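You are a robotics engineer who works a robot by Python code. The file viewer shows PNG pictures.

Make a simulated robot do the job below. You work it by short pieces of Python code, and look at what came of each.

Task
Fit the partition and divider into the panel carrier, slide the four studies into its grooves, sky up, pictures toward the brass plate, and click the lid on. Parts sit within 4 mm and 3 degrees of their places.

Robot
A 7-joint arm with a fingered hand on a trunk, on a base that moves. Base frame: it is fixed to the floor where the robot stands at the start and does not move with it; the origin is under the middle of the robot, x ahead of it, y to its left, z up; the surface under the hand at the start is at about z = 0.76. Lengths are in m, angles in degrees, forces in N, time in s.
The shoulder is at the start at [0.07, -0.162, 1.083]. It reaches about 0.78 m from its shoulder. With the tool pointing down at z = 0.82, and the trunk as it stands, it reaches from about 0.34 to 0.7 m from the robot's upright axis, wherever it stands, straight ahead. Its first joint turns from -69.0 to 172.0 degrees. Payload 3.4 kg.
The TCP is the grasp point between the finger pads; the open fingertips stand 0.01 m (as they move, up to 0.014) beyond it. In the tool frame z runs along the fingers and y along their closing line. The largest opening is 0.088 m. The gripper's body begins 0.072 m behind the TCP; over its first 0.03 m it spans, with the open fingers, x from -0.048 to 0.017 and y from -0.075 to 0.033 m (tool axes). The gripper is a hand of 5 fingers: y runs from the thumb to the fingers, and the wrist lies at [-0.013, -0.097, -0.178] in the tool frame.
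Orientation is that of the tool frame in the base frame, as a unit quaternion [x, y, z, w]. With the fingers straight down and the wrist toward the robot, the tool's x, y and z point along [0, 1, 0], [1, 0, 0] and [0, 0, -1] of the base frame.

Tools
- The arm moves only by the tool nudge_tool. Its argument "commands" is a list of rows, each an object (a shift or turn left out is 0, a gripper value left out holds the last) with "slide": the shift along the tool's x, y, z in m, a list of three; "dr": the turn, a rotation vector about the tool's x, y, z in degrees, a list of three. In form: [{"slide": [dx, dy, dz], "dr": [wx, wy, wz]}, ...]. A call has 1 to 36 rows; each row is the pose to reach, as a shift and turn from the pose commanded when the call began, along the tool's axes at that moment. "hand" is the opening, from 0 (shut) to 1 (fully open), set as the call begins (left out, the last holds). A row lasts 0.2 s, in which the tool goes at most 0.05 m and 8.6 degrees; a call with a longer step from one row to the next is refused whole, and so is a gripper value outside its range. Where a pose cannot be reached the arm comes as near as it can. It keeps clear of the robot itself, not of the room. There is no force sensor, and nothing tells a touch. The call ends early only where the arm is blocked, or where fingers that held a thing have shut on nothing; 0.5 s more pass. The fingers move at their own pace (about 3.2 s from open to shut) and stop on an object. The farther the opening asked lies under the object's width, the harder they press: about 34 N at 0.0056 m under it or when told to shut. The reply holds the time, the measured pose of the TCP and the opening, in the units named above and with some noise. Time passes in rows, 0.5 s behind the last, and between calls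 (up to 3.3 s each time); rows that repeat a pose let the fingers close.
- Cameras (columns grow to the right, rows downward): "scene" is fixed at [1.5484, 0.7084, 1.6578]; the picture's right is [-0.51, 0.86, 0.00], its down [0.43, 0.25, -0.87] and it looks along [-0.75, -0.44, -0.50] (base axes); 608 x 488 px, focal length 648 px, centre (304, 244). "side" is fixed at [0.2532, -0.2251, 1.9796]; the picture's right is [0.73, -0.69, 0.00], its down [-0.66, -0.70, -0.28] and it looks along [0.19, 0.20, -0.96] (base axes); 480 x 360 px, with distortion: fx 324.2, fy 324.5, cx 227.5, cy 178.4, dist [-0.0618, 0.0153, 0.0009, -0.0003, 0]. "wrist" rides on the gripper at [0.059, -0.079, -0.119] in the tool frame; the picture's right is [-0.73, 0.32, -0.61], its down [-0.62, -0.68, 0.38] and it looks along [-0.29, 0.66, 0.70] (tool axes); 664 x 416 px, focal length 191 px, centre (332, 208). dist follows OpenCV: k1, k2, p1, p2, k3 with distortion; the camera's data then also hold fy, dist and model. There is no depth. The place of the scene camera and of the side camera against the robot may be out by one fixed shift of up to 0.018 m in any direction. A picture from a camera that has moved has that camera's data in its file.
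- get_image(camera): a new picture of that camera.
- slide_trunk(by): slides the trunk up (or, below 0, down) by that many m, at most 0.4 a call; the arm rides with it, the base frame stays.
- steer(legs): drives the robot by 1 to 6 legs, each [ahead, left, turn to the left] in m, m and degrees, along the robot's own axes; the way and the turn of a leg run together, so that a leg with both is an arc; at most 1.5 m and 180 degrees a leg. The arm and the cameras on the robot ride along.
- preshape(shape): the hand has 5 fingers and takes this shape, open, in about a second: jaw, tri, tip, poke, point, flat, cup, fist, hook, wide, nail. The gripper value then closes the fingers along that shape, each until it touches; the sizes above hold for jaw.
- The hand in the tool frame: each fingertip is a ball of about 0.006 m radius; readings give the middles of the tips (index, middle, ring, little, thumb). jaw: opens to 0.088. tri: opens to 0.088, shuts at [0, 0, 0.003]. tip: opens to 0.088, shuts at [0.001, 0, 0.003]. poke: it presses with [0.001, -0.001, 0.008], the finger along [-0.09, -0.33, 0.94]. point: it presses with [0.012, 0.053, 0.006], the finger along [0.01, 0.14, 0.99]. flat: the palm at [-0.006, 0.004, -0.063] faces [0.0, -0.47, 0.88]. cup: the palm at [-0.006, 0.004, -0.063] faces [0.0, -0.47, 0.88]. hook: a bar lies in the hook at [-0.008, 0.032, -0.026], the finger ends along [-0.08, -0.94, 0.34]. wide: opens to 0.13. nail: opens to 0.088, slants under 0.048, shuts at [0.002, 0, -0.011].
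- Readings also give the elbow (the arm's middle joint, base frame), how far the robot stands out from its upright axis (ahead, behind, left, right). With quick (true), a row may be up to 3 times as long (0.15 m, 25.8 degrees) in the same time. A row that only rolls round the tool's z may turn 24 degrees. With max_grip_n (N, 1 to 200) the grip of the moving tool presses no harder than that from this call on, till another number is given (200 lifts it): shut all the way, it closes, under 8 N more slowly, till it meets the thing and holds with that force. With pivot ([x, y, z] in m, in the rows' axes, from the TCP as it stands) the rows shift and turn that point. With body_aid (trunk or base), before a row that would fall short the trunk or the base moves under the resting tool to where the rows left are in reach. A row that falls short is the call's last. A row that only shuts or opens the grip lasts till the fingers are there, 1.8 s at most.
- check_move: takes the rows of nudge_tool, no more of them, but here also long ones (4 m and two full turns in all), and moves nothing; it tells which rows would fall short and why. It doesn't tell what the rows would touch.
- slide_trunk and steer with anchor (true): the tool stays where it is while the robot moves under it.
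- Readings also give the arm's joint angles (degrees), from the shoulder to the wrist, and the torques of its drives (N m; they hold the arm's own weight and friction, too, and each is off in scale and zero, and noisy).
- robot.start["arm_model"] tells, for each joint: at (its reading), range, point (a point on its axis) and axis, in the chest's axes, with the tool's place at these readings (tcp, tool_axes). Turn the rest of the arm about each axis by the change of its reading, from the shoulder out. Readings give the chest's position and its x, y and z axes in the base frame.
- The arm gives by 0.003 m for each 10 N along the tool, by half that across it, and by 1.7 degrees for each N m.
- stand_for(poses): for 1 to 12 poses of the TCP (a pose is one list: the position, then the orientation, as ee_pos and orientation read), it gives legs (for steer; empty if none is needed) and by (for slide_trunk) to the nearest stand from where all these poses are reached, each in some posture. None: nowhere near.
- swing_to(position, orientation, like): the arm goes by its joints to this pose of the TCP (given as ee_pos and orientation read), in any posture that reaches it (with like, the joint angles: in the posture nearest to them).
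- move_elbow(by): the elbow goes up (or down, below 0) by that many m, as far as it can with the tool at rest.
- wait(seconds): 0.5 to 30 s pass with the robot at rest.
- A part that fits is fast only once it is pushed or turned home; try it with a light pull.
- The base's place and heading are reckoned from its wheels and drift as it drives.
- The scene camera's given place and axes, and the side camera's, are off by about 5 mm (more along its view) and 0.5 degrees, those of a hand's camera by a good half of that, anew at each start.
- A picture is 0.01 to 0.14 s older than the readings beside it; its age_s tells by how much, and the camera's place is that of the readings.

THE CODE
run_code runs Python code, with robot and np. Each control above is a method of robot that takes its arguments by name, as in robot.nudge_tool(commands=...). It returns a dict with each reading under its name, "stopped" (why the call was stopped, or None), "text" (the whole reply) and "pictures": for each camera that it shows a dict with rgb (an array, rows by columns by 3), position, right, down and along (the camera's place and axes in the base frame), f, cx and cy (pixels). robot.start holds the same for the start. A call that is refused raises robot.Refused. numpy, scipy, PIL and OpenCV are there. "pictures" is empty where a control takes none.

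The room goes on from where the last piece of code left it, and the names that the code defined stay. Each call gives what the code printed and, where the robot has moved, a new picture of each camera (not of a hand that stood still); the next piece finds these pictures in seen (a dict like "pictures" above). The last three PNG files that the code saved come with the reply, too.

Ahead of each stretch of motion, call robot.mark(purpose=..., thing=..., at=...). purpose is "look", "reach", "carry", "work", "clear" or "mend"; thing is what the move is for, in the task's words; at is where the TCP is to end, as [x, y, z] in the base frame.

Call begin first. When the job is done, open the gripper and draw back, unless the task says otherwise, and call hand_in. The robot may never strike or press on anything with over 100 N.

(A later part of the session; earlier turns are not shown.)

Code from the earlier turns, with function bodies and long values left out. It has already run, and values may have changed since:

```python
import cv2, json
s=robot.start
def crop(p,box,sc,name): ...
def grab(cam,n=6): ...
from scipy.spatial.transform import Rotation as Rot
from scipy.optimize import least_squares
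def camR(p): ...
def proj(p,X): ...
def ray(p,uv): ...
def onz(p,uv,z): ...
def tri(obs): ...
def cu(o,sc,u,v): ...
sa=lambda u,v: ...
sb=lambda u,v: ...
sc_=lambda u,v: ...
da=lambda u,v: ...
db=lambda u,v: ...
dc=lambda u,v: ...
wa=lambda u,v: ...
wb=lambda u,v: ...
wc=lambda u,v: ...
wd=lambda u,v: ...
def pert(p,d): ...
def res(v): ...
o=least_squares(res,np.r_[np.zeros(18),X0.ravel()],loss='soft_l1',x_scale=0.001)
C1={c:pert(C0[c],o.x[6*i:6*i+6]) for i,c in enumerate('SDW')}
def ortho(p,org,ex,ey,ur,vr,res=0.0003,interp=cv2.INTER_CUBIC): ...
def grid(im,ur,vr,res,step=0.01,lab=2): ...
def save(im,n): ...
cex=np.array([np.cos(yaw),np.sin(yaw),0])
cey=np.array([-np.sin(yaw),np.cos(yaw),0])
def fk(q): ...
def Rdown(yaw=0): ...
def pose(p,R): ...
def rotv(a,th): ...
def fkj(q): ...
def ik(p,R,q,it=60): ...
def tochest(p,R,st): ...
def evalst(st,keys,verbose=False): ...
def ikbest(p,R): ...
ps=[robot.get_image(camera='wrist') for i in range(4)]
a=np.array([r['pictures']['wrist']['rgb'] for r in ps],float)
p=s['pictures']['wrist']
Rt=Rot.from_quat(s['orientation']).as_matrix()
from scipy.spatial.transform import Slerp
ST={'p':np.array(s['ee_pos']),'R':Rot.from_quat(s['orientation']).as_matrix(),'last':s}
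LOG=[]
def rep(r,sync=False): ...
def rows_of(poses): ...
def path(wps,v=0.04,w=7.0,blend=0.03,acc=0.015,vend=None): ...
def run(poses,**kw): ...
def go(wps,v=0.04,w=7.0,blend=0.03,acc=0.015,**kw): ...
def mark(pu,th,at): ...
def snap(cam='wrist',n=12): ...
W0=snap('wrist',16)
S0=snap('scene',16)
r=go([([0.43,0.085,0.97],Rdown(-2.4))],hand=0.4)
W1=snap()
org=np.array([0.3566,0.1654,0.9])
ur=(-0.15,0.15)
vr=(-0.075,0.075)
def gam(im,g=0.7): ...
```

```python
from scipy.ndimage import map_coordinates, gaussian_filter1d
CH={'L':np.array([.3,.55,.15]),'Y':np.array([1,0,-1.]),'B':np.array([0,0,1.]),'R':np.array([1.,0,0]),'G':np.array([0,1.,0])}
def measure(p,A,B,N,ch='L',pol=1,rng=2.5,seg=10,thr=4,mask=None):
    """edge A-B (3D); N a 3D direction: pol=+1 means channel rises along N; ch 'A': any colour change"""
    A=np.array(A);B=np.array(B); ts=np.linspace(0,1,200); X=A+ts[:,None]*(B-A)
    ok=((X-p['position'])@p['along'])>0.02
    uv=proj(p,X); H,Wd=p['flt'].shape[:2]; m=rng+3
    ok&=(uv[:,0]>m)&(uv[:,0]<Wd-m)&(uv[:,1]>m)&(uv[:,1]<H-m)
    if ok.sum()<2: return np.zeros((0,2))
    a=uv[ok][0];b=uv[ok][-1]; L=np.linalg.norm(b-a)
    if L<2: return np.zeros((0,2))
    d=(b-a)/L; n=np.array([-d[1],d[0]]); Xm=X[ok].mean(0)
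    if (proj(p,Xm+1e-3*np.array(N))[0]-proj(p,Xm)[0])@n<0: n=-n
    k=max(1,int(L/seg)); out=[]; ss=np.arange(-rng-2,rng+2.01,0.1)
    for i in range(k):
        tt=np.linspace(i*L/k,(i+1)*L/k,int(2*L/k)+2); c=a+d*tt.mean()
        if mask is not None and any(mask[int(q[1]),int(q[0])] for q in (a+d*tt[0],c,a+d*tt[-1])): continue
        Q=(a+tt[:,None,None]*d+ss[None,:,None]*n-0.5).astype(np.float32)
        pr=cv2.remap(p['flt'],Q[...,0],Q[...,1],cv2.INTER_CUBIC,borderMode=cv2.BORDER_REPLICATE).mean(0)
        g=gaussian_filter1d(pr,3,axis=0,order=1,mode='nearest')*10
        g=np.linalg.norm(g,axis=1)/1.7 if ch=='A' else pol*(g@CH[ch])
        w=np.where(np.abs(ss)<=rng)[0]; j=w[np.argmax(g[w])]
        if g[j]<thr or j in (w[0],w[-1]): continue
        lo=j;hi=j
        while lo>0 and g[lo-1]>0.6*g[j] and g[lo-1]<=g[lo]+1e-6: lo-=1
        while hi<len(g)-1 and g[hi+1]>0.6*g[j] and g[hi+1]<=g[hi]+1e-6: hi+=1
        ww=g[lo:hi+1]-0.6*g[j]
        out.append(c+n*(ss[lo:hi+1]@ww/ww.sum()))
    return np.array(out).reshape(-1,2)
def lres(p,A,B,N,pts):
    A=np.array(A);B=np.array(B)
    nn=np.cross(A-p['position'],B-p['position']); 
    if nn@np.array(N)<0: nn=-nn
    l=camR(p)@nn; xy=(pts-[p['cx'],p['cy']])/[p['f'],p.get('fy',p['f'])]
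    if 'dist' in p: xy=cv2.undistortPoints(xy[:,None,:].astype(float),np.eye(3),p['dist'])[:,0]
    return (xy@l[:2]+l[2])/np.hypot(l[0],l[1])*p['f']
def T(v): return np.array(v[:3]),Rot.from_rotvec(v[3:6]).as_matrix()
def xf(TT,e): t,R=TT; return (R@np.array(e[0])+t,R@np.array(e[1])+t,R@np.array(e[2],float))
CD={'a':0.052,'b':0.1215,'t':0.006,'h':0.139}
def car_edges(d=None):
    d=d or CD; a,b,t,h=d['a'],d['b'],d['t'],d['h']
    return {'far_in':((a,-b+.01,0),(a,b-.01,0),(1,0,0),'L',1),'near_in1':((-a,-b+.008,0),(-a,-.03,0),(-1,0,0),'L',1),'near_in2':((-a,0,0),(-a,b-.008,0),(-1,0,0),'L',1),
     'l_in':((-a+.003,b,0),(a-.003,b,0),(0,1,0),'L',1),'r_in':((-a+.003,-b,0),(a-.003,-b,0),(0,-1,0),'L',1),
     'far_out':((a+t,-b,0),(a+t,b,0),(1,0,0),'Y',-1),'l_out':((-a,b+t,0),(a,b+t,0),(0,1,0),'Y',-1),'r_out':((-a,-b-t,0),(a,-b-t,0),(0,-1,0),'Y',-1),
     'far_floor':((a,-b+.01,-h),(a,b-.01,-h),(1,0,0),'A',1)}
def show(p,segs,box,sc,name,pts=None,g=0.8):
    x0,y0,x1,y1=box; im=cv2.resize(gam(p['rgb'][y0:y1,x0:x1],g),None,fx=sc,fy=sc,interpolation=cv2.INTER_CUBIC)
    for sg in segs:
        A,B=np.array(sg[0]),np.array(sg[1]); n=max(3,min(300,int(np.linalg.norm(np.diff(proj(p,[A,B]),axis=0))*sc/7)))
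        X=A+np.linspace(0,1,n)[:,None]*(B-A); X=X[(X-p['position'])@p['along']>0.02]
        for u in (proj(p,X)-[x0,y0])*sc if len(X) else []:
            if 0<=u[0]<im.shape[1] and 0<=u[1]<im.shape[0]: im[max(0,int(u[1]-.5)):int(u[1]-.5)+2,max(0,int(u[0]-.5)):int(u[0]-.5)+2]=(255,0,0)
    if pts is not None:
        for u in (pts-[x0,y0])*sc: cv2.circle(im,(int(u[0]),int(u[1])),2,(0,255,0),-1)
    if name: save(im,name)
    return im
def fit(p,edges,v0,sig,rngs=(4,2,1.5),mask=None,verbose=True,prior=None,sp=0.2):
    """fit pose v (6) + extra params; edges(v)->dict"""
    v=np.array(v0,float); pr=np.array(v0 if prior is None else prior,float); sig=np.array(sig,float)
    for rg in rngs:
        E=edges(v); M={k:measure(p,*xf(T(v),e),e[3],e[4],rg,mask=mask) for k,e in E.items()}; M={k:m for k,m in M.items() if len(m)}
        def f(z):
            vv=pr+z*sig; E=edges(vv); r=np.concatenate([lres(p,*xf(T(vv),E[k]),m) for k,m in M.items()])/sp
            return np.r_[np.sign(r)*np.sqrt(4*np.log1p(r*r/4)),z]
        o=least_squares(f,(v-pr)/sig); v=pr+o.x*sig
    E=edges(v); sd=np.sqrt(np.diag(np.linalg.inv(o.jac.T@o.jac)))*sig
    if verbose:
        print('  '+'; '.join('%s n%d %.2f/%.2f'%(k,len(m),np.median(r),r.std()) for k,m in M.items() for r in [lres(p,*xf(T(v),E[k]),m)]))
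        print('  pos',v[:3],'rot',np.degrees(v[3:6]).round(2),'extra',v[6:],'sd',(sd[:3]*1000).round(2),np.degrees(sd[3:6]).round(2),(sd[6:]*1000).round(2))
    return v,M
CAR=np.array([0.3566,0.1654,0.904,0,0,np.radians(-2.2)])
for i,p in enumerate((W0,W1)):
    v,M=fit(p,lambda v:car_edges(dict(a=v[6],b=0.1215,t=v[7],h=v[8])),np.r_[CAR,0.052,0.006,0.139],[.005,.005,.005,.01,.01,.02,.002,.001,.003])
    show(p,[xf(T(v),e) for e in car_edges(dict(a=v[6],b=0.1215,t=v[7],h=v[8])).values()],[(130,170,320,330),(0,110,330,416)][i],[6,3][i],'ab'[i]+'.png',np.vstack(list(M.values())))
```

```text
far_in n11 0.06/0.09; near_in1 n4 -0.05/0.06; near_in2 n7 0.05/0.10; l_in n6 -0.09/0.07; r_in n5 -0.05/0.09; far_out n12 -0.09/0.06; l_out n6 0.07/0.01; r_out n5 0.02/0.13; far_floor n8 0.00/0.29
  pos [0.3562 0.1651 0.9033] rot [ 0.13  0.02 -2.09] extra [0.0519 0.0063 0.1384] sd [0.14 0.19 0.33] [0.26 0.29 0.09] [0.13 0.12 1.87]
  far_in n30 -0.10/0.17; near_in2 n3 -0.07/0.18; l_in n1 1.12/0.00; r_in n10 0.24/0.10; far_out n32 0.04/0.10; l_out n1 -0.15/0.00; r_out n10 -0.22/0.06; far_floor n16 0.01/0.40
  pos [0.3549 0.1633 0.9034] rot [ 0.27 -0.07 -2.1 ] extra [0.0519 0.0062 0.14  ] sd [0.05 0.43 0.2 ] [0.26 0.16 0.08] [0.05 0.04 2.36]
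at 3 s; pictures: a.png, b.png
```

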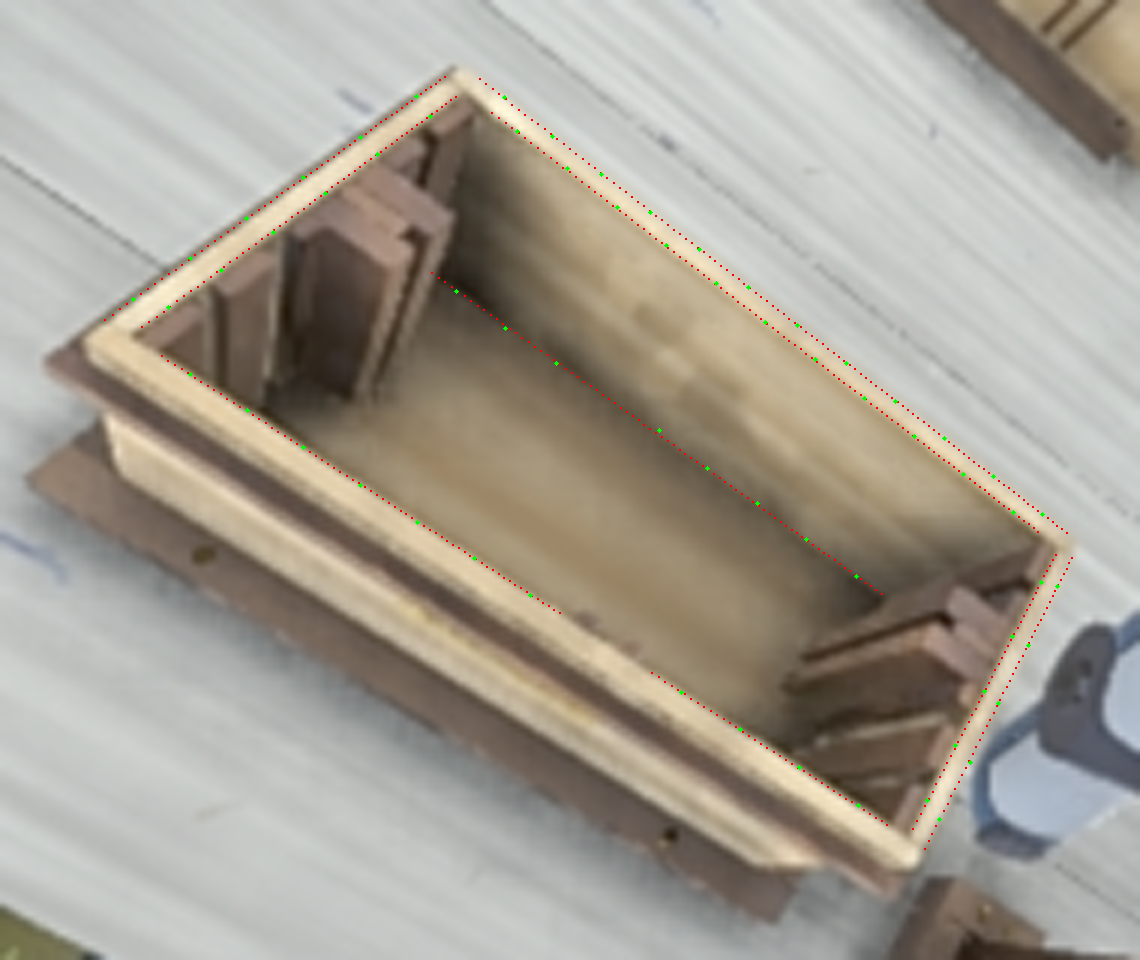

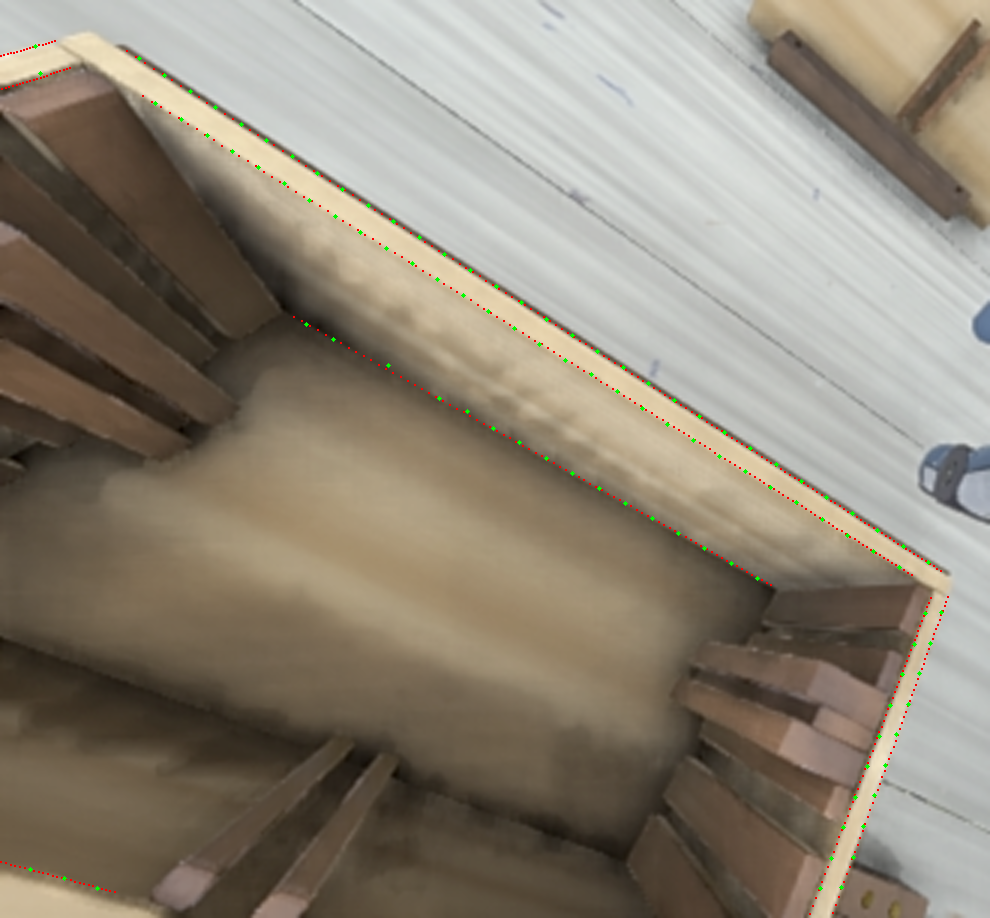

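```python
CAR1=v[:6].copy()
def carview(p,car,ur,vr,res,z=0,g=0.7,step=0.005):
    t,R=T(car); return grid(gam(ortho(p,t+R[:,2]*z,-R[:,1],-R[:,0],ur,vr,res),g),ur,vr,res,step,1)
save(np.hstack([carview(W1,CAR1,(0.085,0.135),(-0.06,0.06),0.0001,-0.001),carview(W1,CAR1,(-0.005,0.035),(-0.06,0.06),0.0001,-0.001)]),'a.png')
def pan_edges(w,h,t,stand=True):
    # frame: origin top centre, x normal (away from robot), y along, z up
    e={'top':((t/2,-w/2+.004,0),(t/2,w/2-.004,0),(0,0,1),'A',1)}
    return e
def pan_sil(p,v,w,h,t,ch='A',parts=('top','l','r','bl','br'),gap=0.025):
    tt,R=T(v); c=R.T@(p['position']-tt); xn=np.sign(c[0])*t/2
    xl=-xn if c[1]>w/2 else xn; xr=-xn if c[1]<-w/2 else xn
    e={'top':((-xn,-w/2+.004,0),(-xn,w/2-.004,0),(0,0,1),ch,-1),
       'l':((xl,w/2,-.004),(xl,w/2,-h+.006),(0,1,0),ch,-1),'r':((xr,-w/2,-.004),(xr,-w/2,-h+.006),(0,-1,0),ch,-1),
       'b':((xn,-w/2+.003,-h),(xn,w/2-.003,-h),(0,0,-1),ch,-1),
       'bl':((xn,w/2-gap,-h),(xn,w/2-.003,-h),(0,0,-1),ch,-1),'br':((xn,-w/2+gap,-h),(xn,-w/2+.003,-h),(0,0,-1),ch,-1)}
    return {k:e[k] for k in parts}
PART=np.array([0.713,0.151,0.932,0,0,np.radians(-2.2)])
for i,p in enumerate((W0,W1)):
    ed=lambda v:pan_sil(p,v,0.241,v[6],0.006,'Y',gap=0.018)
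    v,M=fit(p,ed,np.r_[PART,0.172],[.005,.005,.005,.005,.04,.02,.005])
    show(p,[xf(T(v),e) for e in ed(v).values()],[(260,110,370,210),(240,30,400,200)][i],[8,6][i],'bc'[i]+'.png',np.vstack(list(M.values())))
```

```text
top n8 0.03/0.18; l n3 0.01/0.10; r n3 -0.03/0.12; bl n1 0.07/0.00; br n1 -0.06/0.00
  pos [0.7104 0.1515 0.9301] rot [ 0.04 -3.21 -2.18] extra [0.1738] sd [1.67 0.49 1.16] [0.21 0.94 0.34] [2.85]
  top n14 0.00/0.06; l n7 -0.05/0.13; r n5 -0.04/0.17; bl n1 0.15/0.00; br n1 -0.18/0.00
  pos [0.7088 0.1504 0.9309] rot [ 0.05 -2.88 -1.89] extra [0.1725] sd [0.67 0.37 0.3 ] [0.13 0.43 0.27] [1.14]
at 3 s; pictures: a.png, b.png, c.png
```

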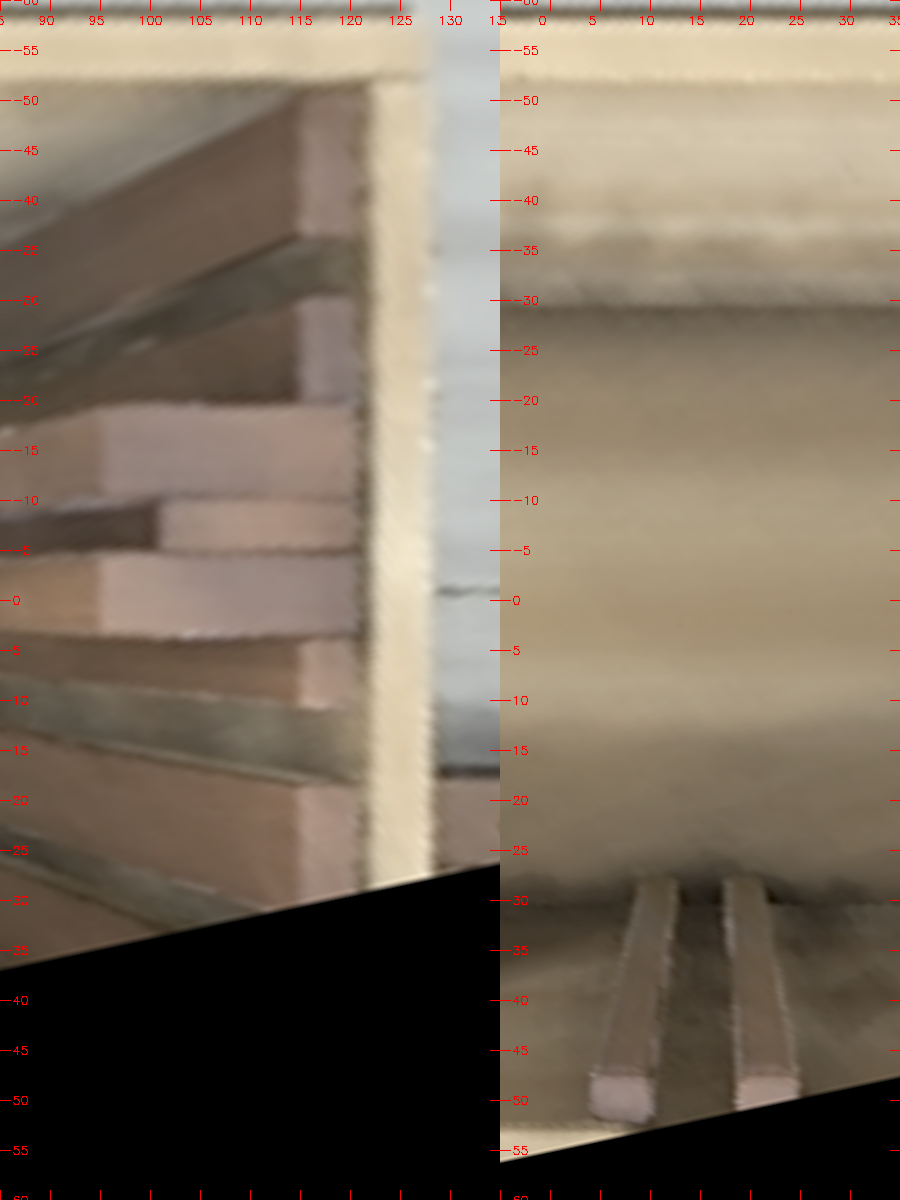

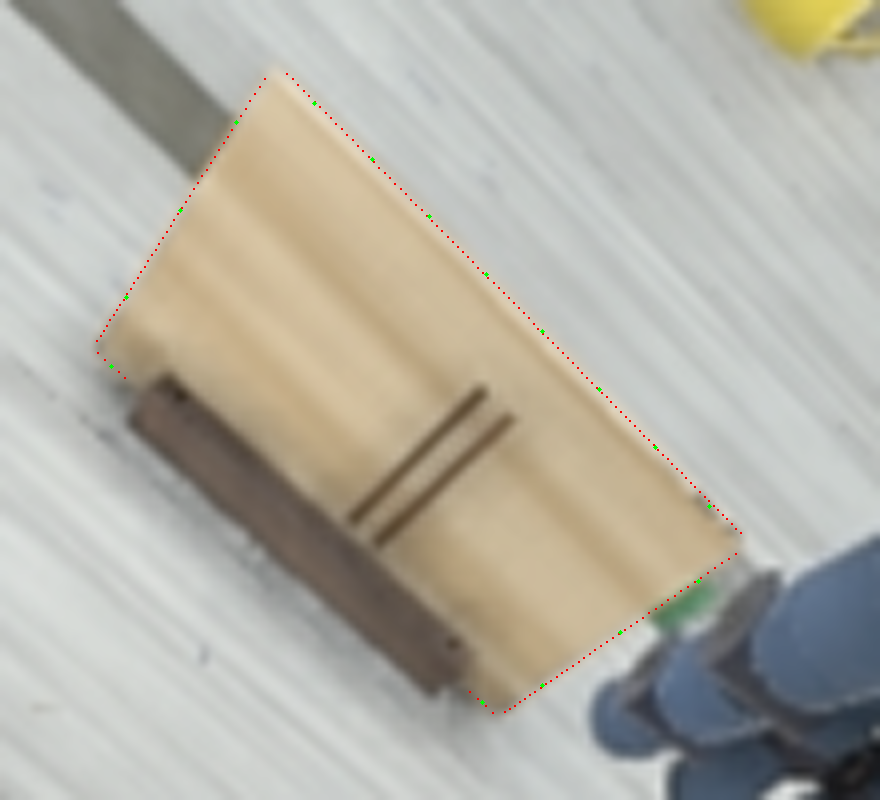

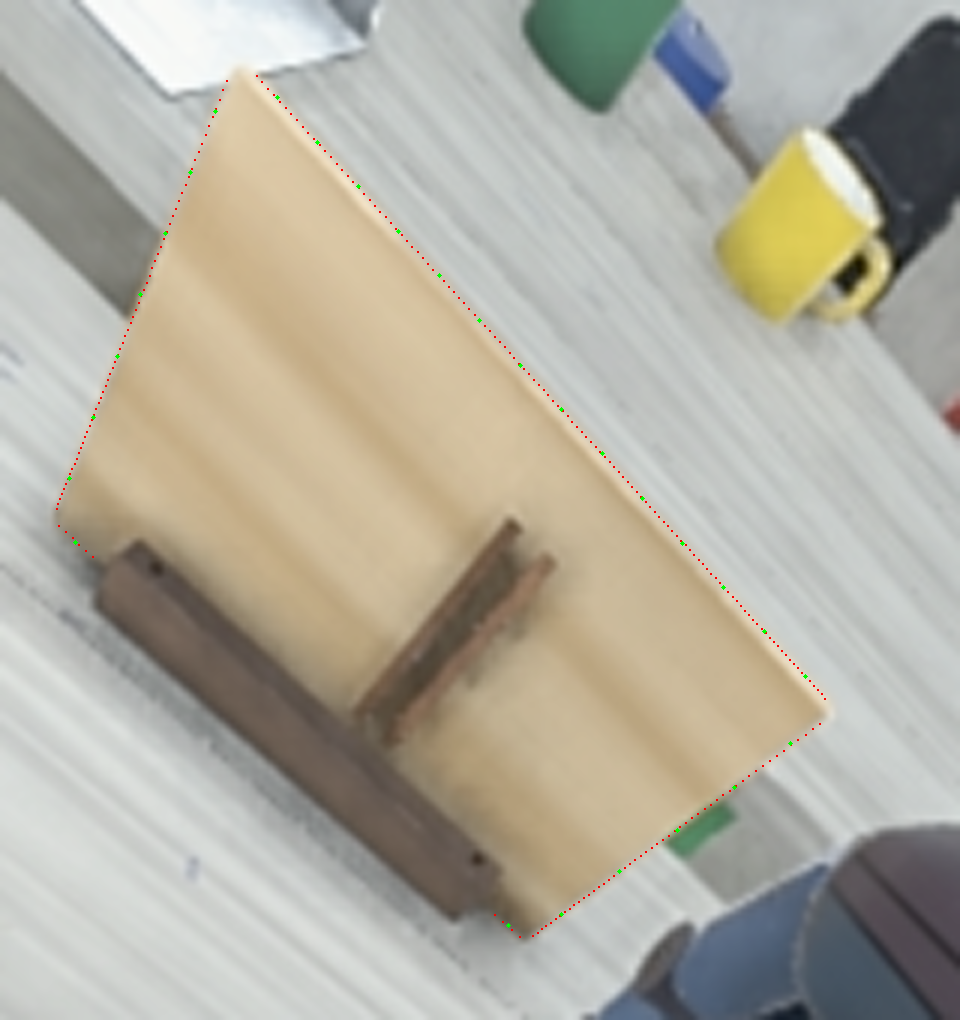

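```python
GX={'LR':0.0333,'LL':0.0075,'P':-0.0147}
mark('reach','partition',[0.716,0.152,0.922])
r=rep(robot.steer(legs=[[0.07,0.07,0]]),sync=True)
W2=snap()
r=go([([0.716,0.152,0.965],Rdown(-2.1))])
W3=snap();S3=snap('scene')
v,M=fit(W2,lambda v:car_edges(),CAR1,[.005,.005,.005,.01,.01,.02],rngs=(6,3,1.5))
crop(W3,(100,0,480,416),3,'a.png')
```

```text
t 4.5 stop None pos [0.5005 0.1543 0.971 ] err [70.5 69.3  1. ] rerr [-0.08 -0.08  0.13] w 0.0353
   q [133.6, 1.6, -118.5, 114.2, -95.1, 62.9, -66.2] tq [9.62, 3.08, 3.12, -2.45, -0.38, 0.22, 0.04] base [0.0726, 0.0679, -0.3] chest [0.0718, 0.069, 1.0845]
t 6.5 stop None pos [0.7157 0.1507 0.9641] err [-0.3 -1.3 -0.9] rerr [-0.32  0.17 -0.17] w 0.0353
   q [107.5, -3.9, -113.0, 53.3, -94.6, 62.9, -115.8] tq [14.74, 1.68, 3.33, -2.2, -0.42, -0.33, 0.04] base [0.0727, 0.068, -0.3] chest [0.0721, 0.0688, 1.0847]
  far_in n31 -0.01/0.07; far_out n34 0.04/0.18; far_floor n19 -0.06/0.67
  pos [0.3568 0.1632 0.9133] rot [ 0.53  0.17 -2.16] extra [] sd [0.2  5.   0.77] [0.44 0.03 0.03] []
at 7 s; pictures: scene, wrist, side, a.png
```

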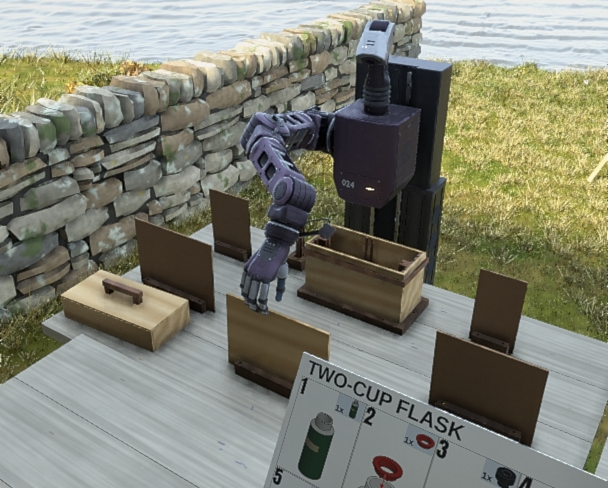

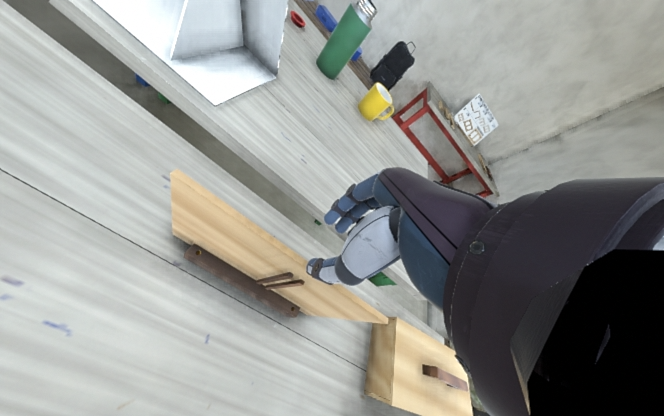

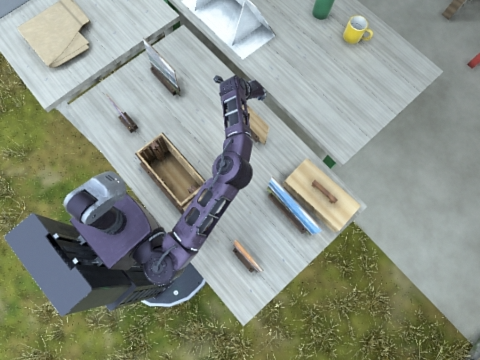

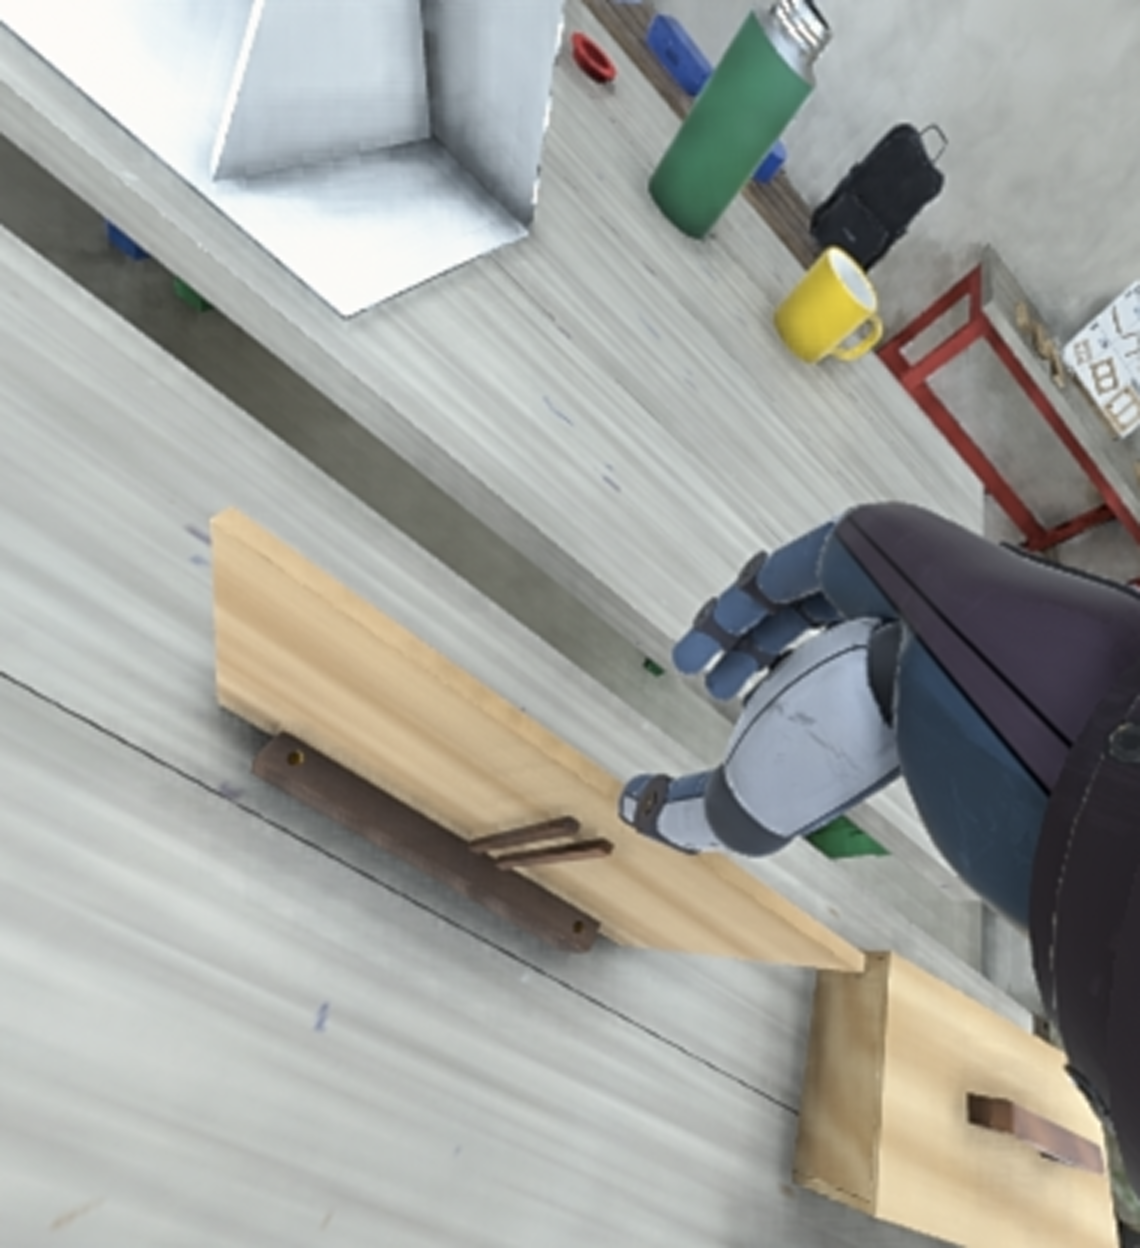

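```python
def mkmask(polys):
    m=np.zeros((416,664),np.uint8)
    for po in polys: cv2.fillPoly(m,[np.array(po,np.int32)],1)
    return m
BODY=[(664,170),(500,195),(400,160),(370,168),(345,183),(318,215),(335,245),(330,275),(350,290),(400,268),(440,320),(465,416),(664,416)]
HM=mkmask([BODY,[(302,255),(340,250),(350,290),(302,280)]])
v=np.r_[0.7088,0.1504,0.9309,0,-0.05,-0.035,0.172]; PART=v.copy()
for i,p in enumerate((W2,W3)):
    ed=lambda v:pan_sil(p,v,0.241,v[6],0.006,'Y',gap=0.018)
    v,M=fit(p,ed,PART,[.005,.005,.005,.005,.04,.02,.002],mask=HM)
    show(p,[xf(T(v),e) for e in ed(v).values()],[(220,60,420,260),(150,150,410,340)][i],[5,5][i],'bc'[i]+'.png',np.vstack(list(M.values())+[proj(p,p['tp']+p['tips']@p['tR'].T)]))
crop(S3,(225,220,345,330),9,'a.png')
```

```text
top n10 -0.00/0.03; l n7 -0.04/0.11; bl n1 0.01/0.00
  pos [0.7085 0.1501 0.9314] rot [-0.01 -2.62 -2.21] extra [0.1722] sd [3.75 0.8  2.01] [0.19 0.79 0.41] [1.85]
  top n18 -0.01/0.04; l n5 0.01/0.04; r n7 -0.03/0.04; bl n1 -0.03/0.00; br n1 0.13/0.00
  pos [0.7086 0.1488 0.9289] rot [ 0.01 -2.43 -2.06] extra [0.173] sd [0.17 0.28 0.37] [0.11 0.09 0.06] [1.26]
at 7 s; pictures: b.png, c.png, a.png
```

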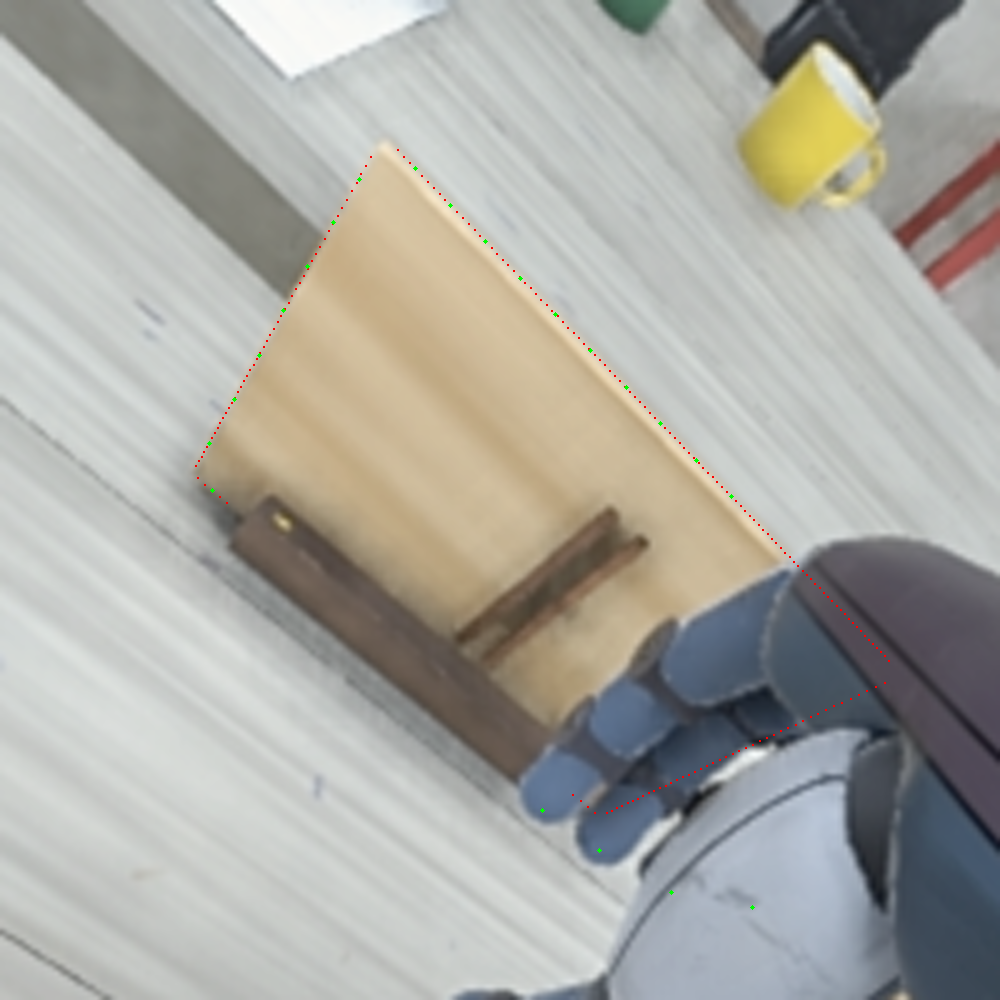

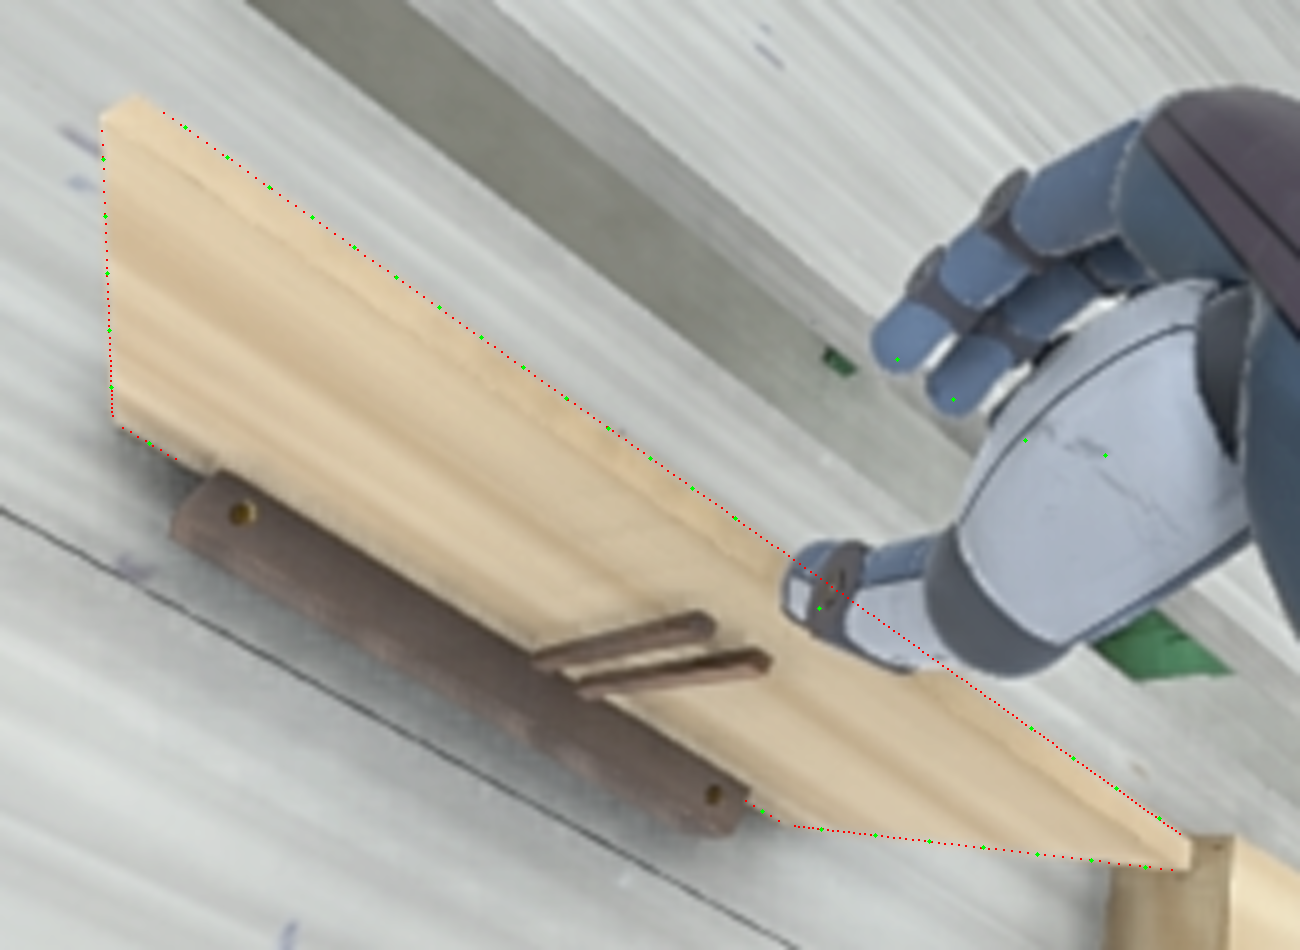

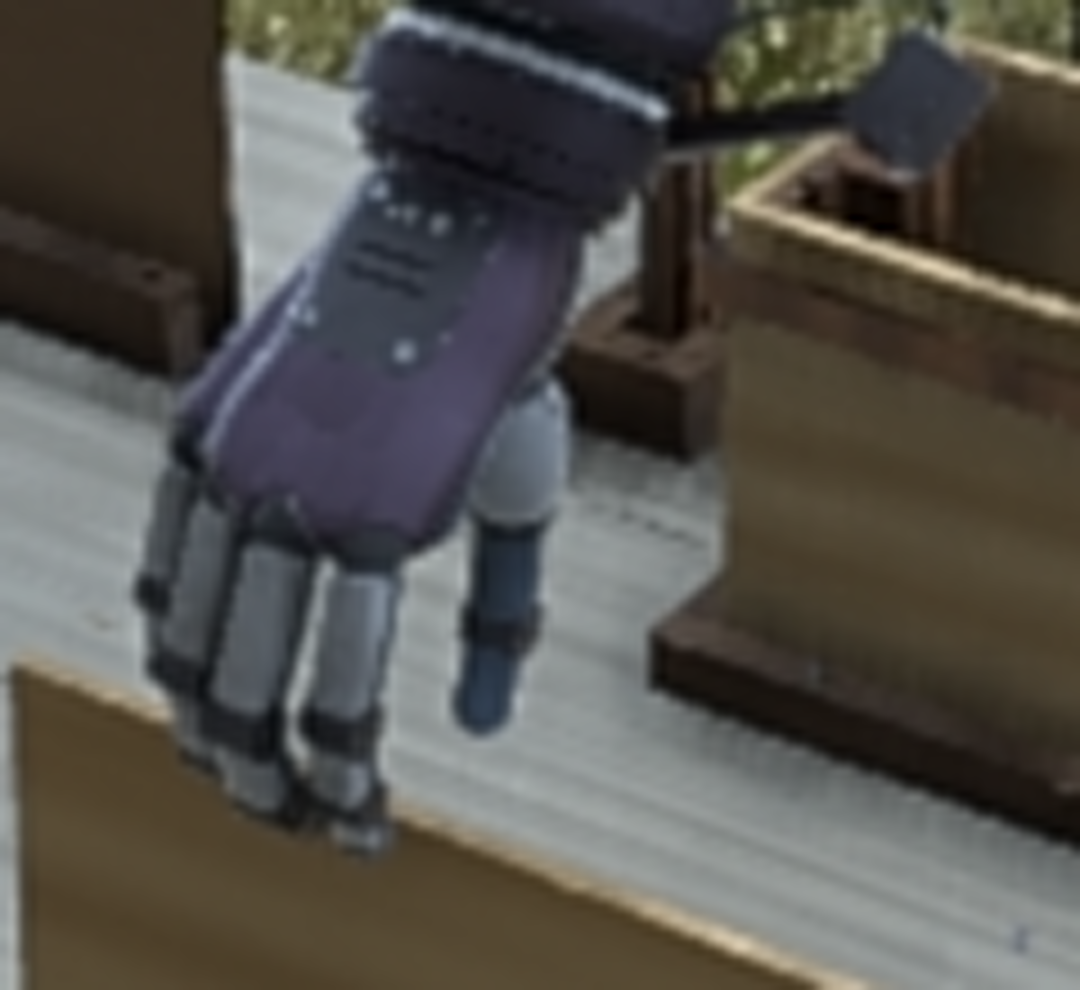

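```python
mark('reach','partition',[0.715,0.151,0.923])
r=go([([0.715,0.1515,0.923],Rdown(-2.0))],v=0.02,acc=0.01)
def grip(h,n=2,**kw):
    r=run([(ST['p'],ST['R'])]*n,hand=h,**kw); print('   tips',r['fingertips']); return r
r=grip(0,1)
W4=snap()
def intool(p,v):
    t,R=T(v); return p['tR'].T@(t-p['tp']), p['tR'].T@R
def prtool(p,v):
    t,R=intool(p,v); R0=Rdown(0); print('  in hand (x fwd,y left,z up) mm',(R0@t*1000).round(2),'deg',np.degrees(Rot.from_matrix(R0@R).as_rotvec()).round(2))
HMC=mkmask([BODY,[(305,225),(340,215),(345,285),(305,262)]])
ed=lambda v:pan_sil(W4,v,0.240,v[6],0.006,'Y',gap=0.018)
v,M=fit(W4,ed,np.r_[0.716,0.149,0.930,0,0,-0.035,0.171],[.005,.005,.005,.02,.04,.02,.002],mask=HMC,rngs=(6,3,1.5)); prtool(W4,v)
show(W4,[xf(T(v),e) for e in ed(v).values()],(150,120,440,350),4,'a.png',np.vstack(list(M.values())+[proj(W4,W4['tp']+W4['tips']@W4['tR'].T)]));
```

```text
t 7.9 stop None pos [0.7148 0.15   0.9227] err [-0.2 -1.5 -0.3] rerr [-0.08  0.08 -0.27] w 0.0353
   q [99.2, -1.8, -104.9, 55.6, -107.9, 65.3, -112.8] tq [15.03, 0.96, 3.48, -1.23, -0.45, -0.24, 0.05] base [0.0727, 0.068, -0.3] chest [0.0721, 0.0687, 1.0845]
t 9.9 stop None pos [0.7155 0.1516 0.9227] err [ 0.5  0.1 -0.3] rerr [-0.24  0.09  0.38] w 0.0011
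   q [99.1, -1.8, -104.8, 55.4, -107.5, 65.0, -113.9] tq [15.19, 0.46, 4.23, -1.98, -0.39, -0.4, 0.22] base [0.0727, 0.068, -0.3] chest [0.072, 0.0685, 1.0845]
   tips [[0.0049, 0.0022, 0.0036], [-0.0054, 0.0048, 0.0013], [-0.0219, 0.0034, -0.0003], [-0.036, 0.0032, -0.01], [0.0017, -0.0095, 0.0022]]
  top n18 0.00/0.09; l n9 -0.00/0.03; r n9 -0.04/0.23; bl n1 0.11/0.00; br n1 -0.04/0.00
  pos [0.7212 0.1498 0.9297] rot [ 0.01  1.8  -2.43] extra [0.1728] sd [0.16 0.22 0.21] [0.07 0.08 0.07] [0.8]
  in hand (x fwd,y left,z up) mm [ 5.75 -1.72  7.03] deg [ 0.23  1.73 -0.8 ]
at 10 s; pictures: scene, wrist, side, a.png
```

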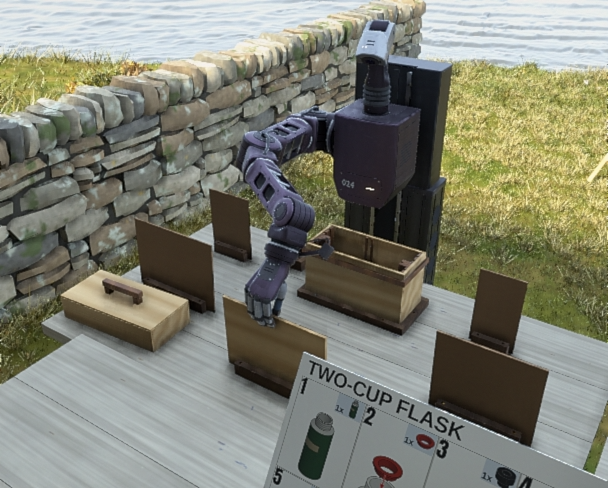

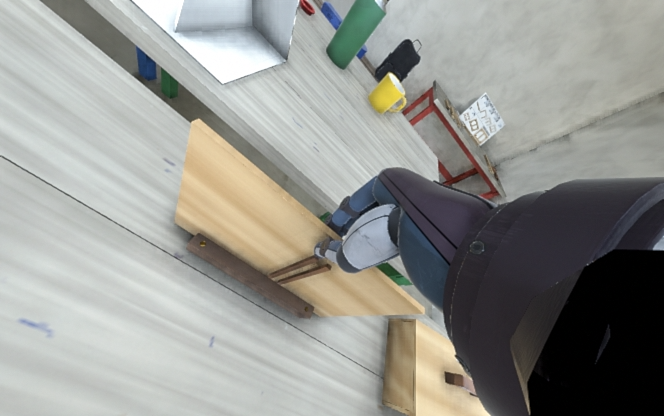

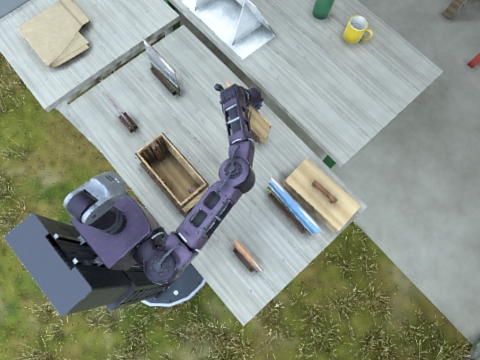

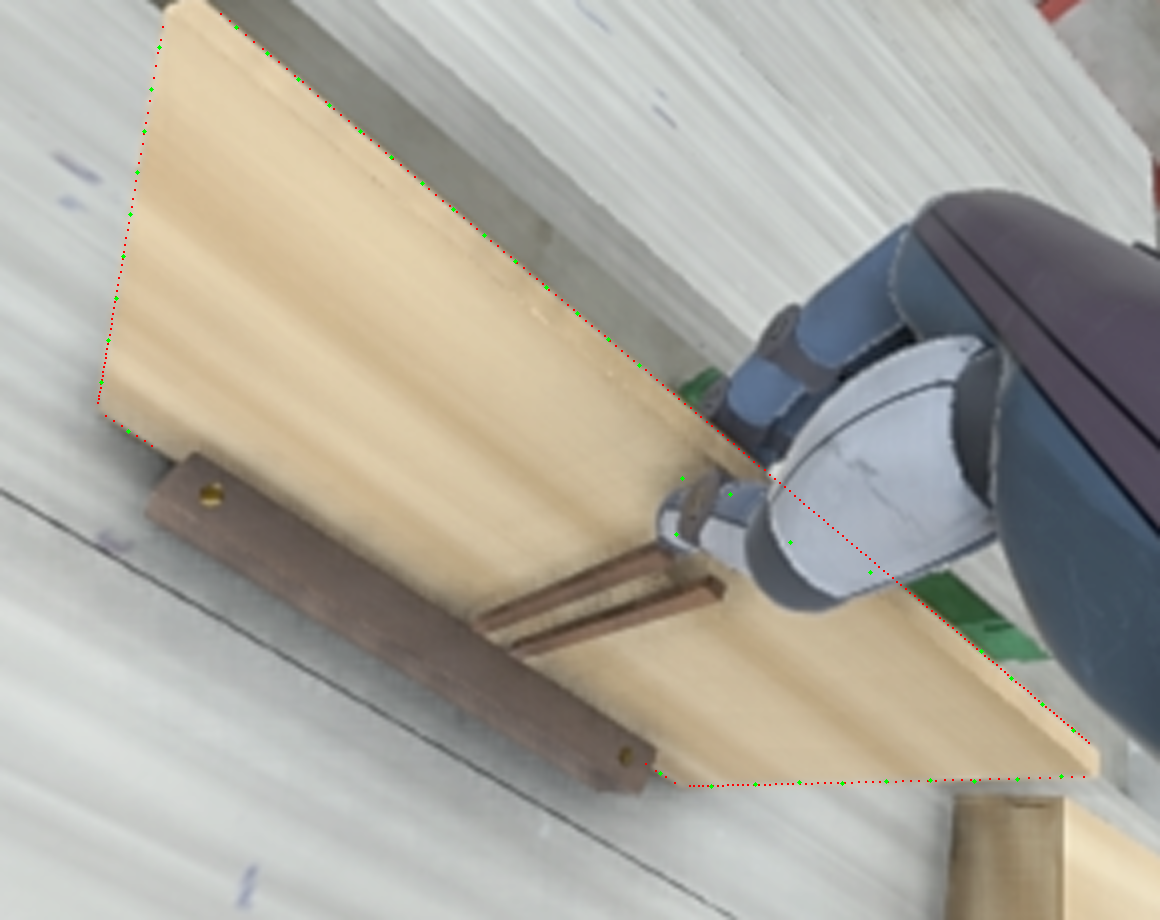

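```python
def tipshow(p,box,sc):
    im=show(p,[],box,sc,None,g=0.7)
    for t in p['tips']:
        X=p['tp']+p['tR']@t; u=(proj(p,X)[0]-box[:2])*sc; rr=0.006/((X-p['position'])@p['along'])*p['f']*sc
        cv2.circle(im,(int(u[0]),int(u[1])),int(rr),(0,255,0),1)
    return im
W4b=snap()
save(np.hstack([tipshow(p,(285,175,365,325),6) for p in (W0,W3,W4b)]),'a.png')
S4=snap('scene')
save(np.hstack([tipshow(pert(p,o.x[:6]) if False else dict(p,**{k:C1['S'][k] for k in ('position','right','down','along')}),b,10) for p,b in ((S0,(330,100,380,160)),(S3,(240,265,295,325)),(S4,(240,275,295,335)))]),'b.png')
for p in (W0,W1,W3,W4): print(p['tR'].T@(p['position']-p['tp']),p['age_s'],p['tips'][[0,1,4]].ravel())
```

```text
[ 0.0592 -0.0789 -0.1198] 0.026 [ 0.0056  0.0501  0.0024 -0.0091  0.0501  0.0029 -0.0008 -0.0503  0.0004]
[ 0.0583 -0.0789 -0.1199] 0.039 [ 0.0048  0.0223  0.0032 -0.0088  0.0239  0.0036  0.0003 -0.0237  0.002 ]
[ 0.0593 -0.0786 -0.1195] 0.029 [ 0.0048  0.0223  0.0032 -0.0088  0.0239  0.0036  0.0003 -0.0237  0.002 ]
[ 0.0584 -0.0779 -0.1183] 0.024 [ 0.0049  0.0022  0.0036 -0.0054  0.0048  0.0013  0.0017 -0.0095  0.0022]
at 10 s; pictures: a.png, b.png
```

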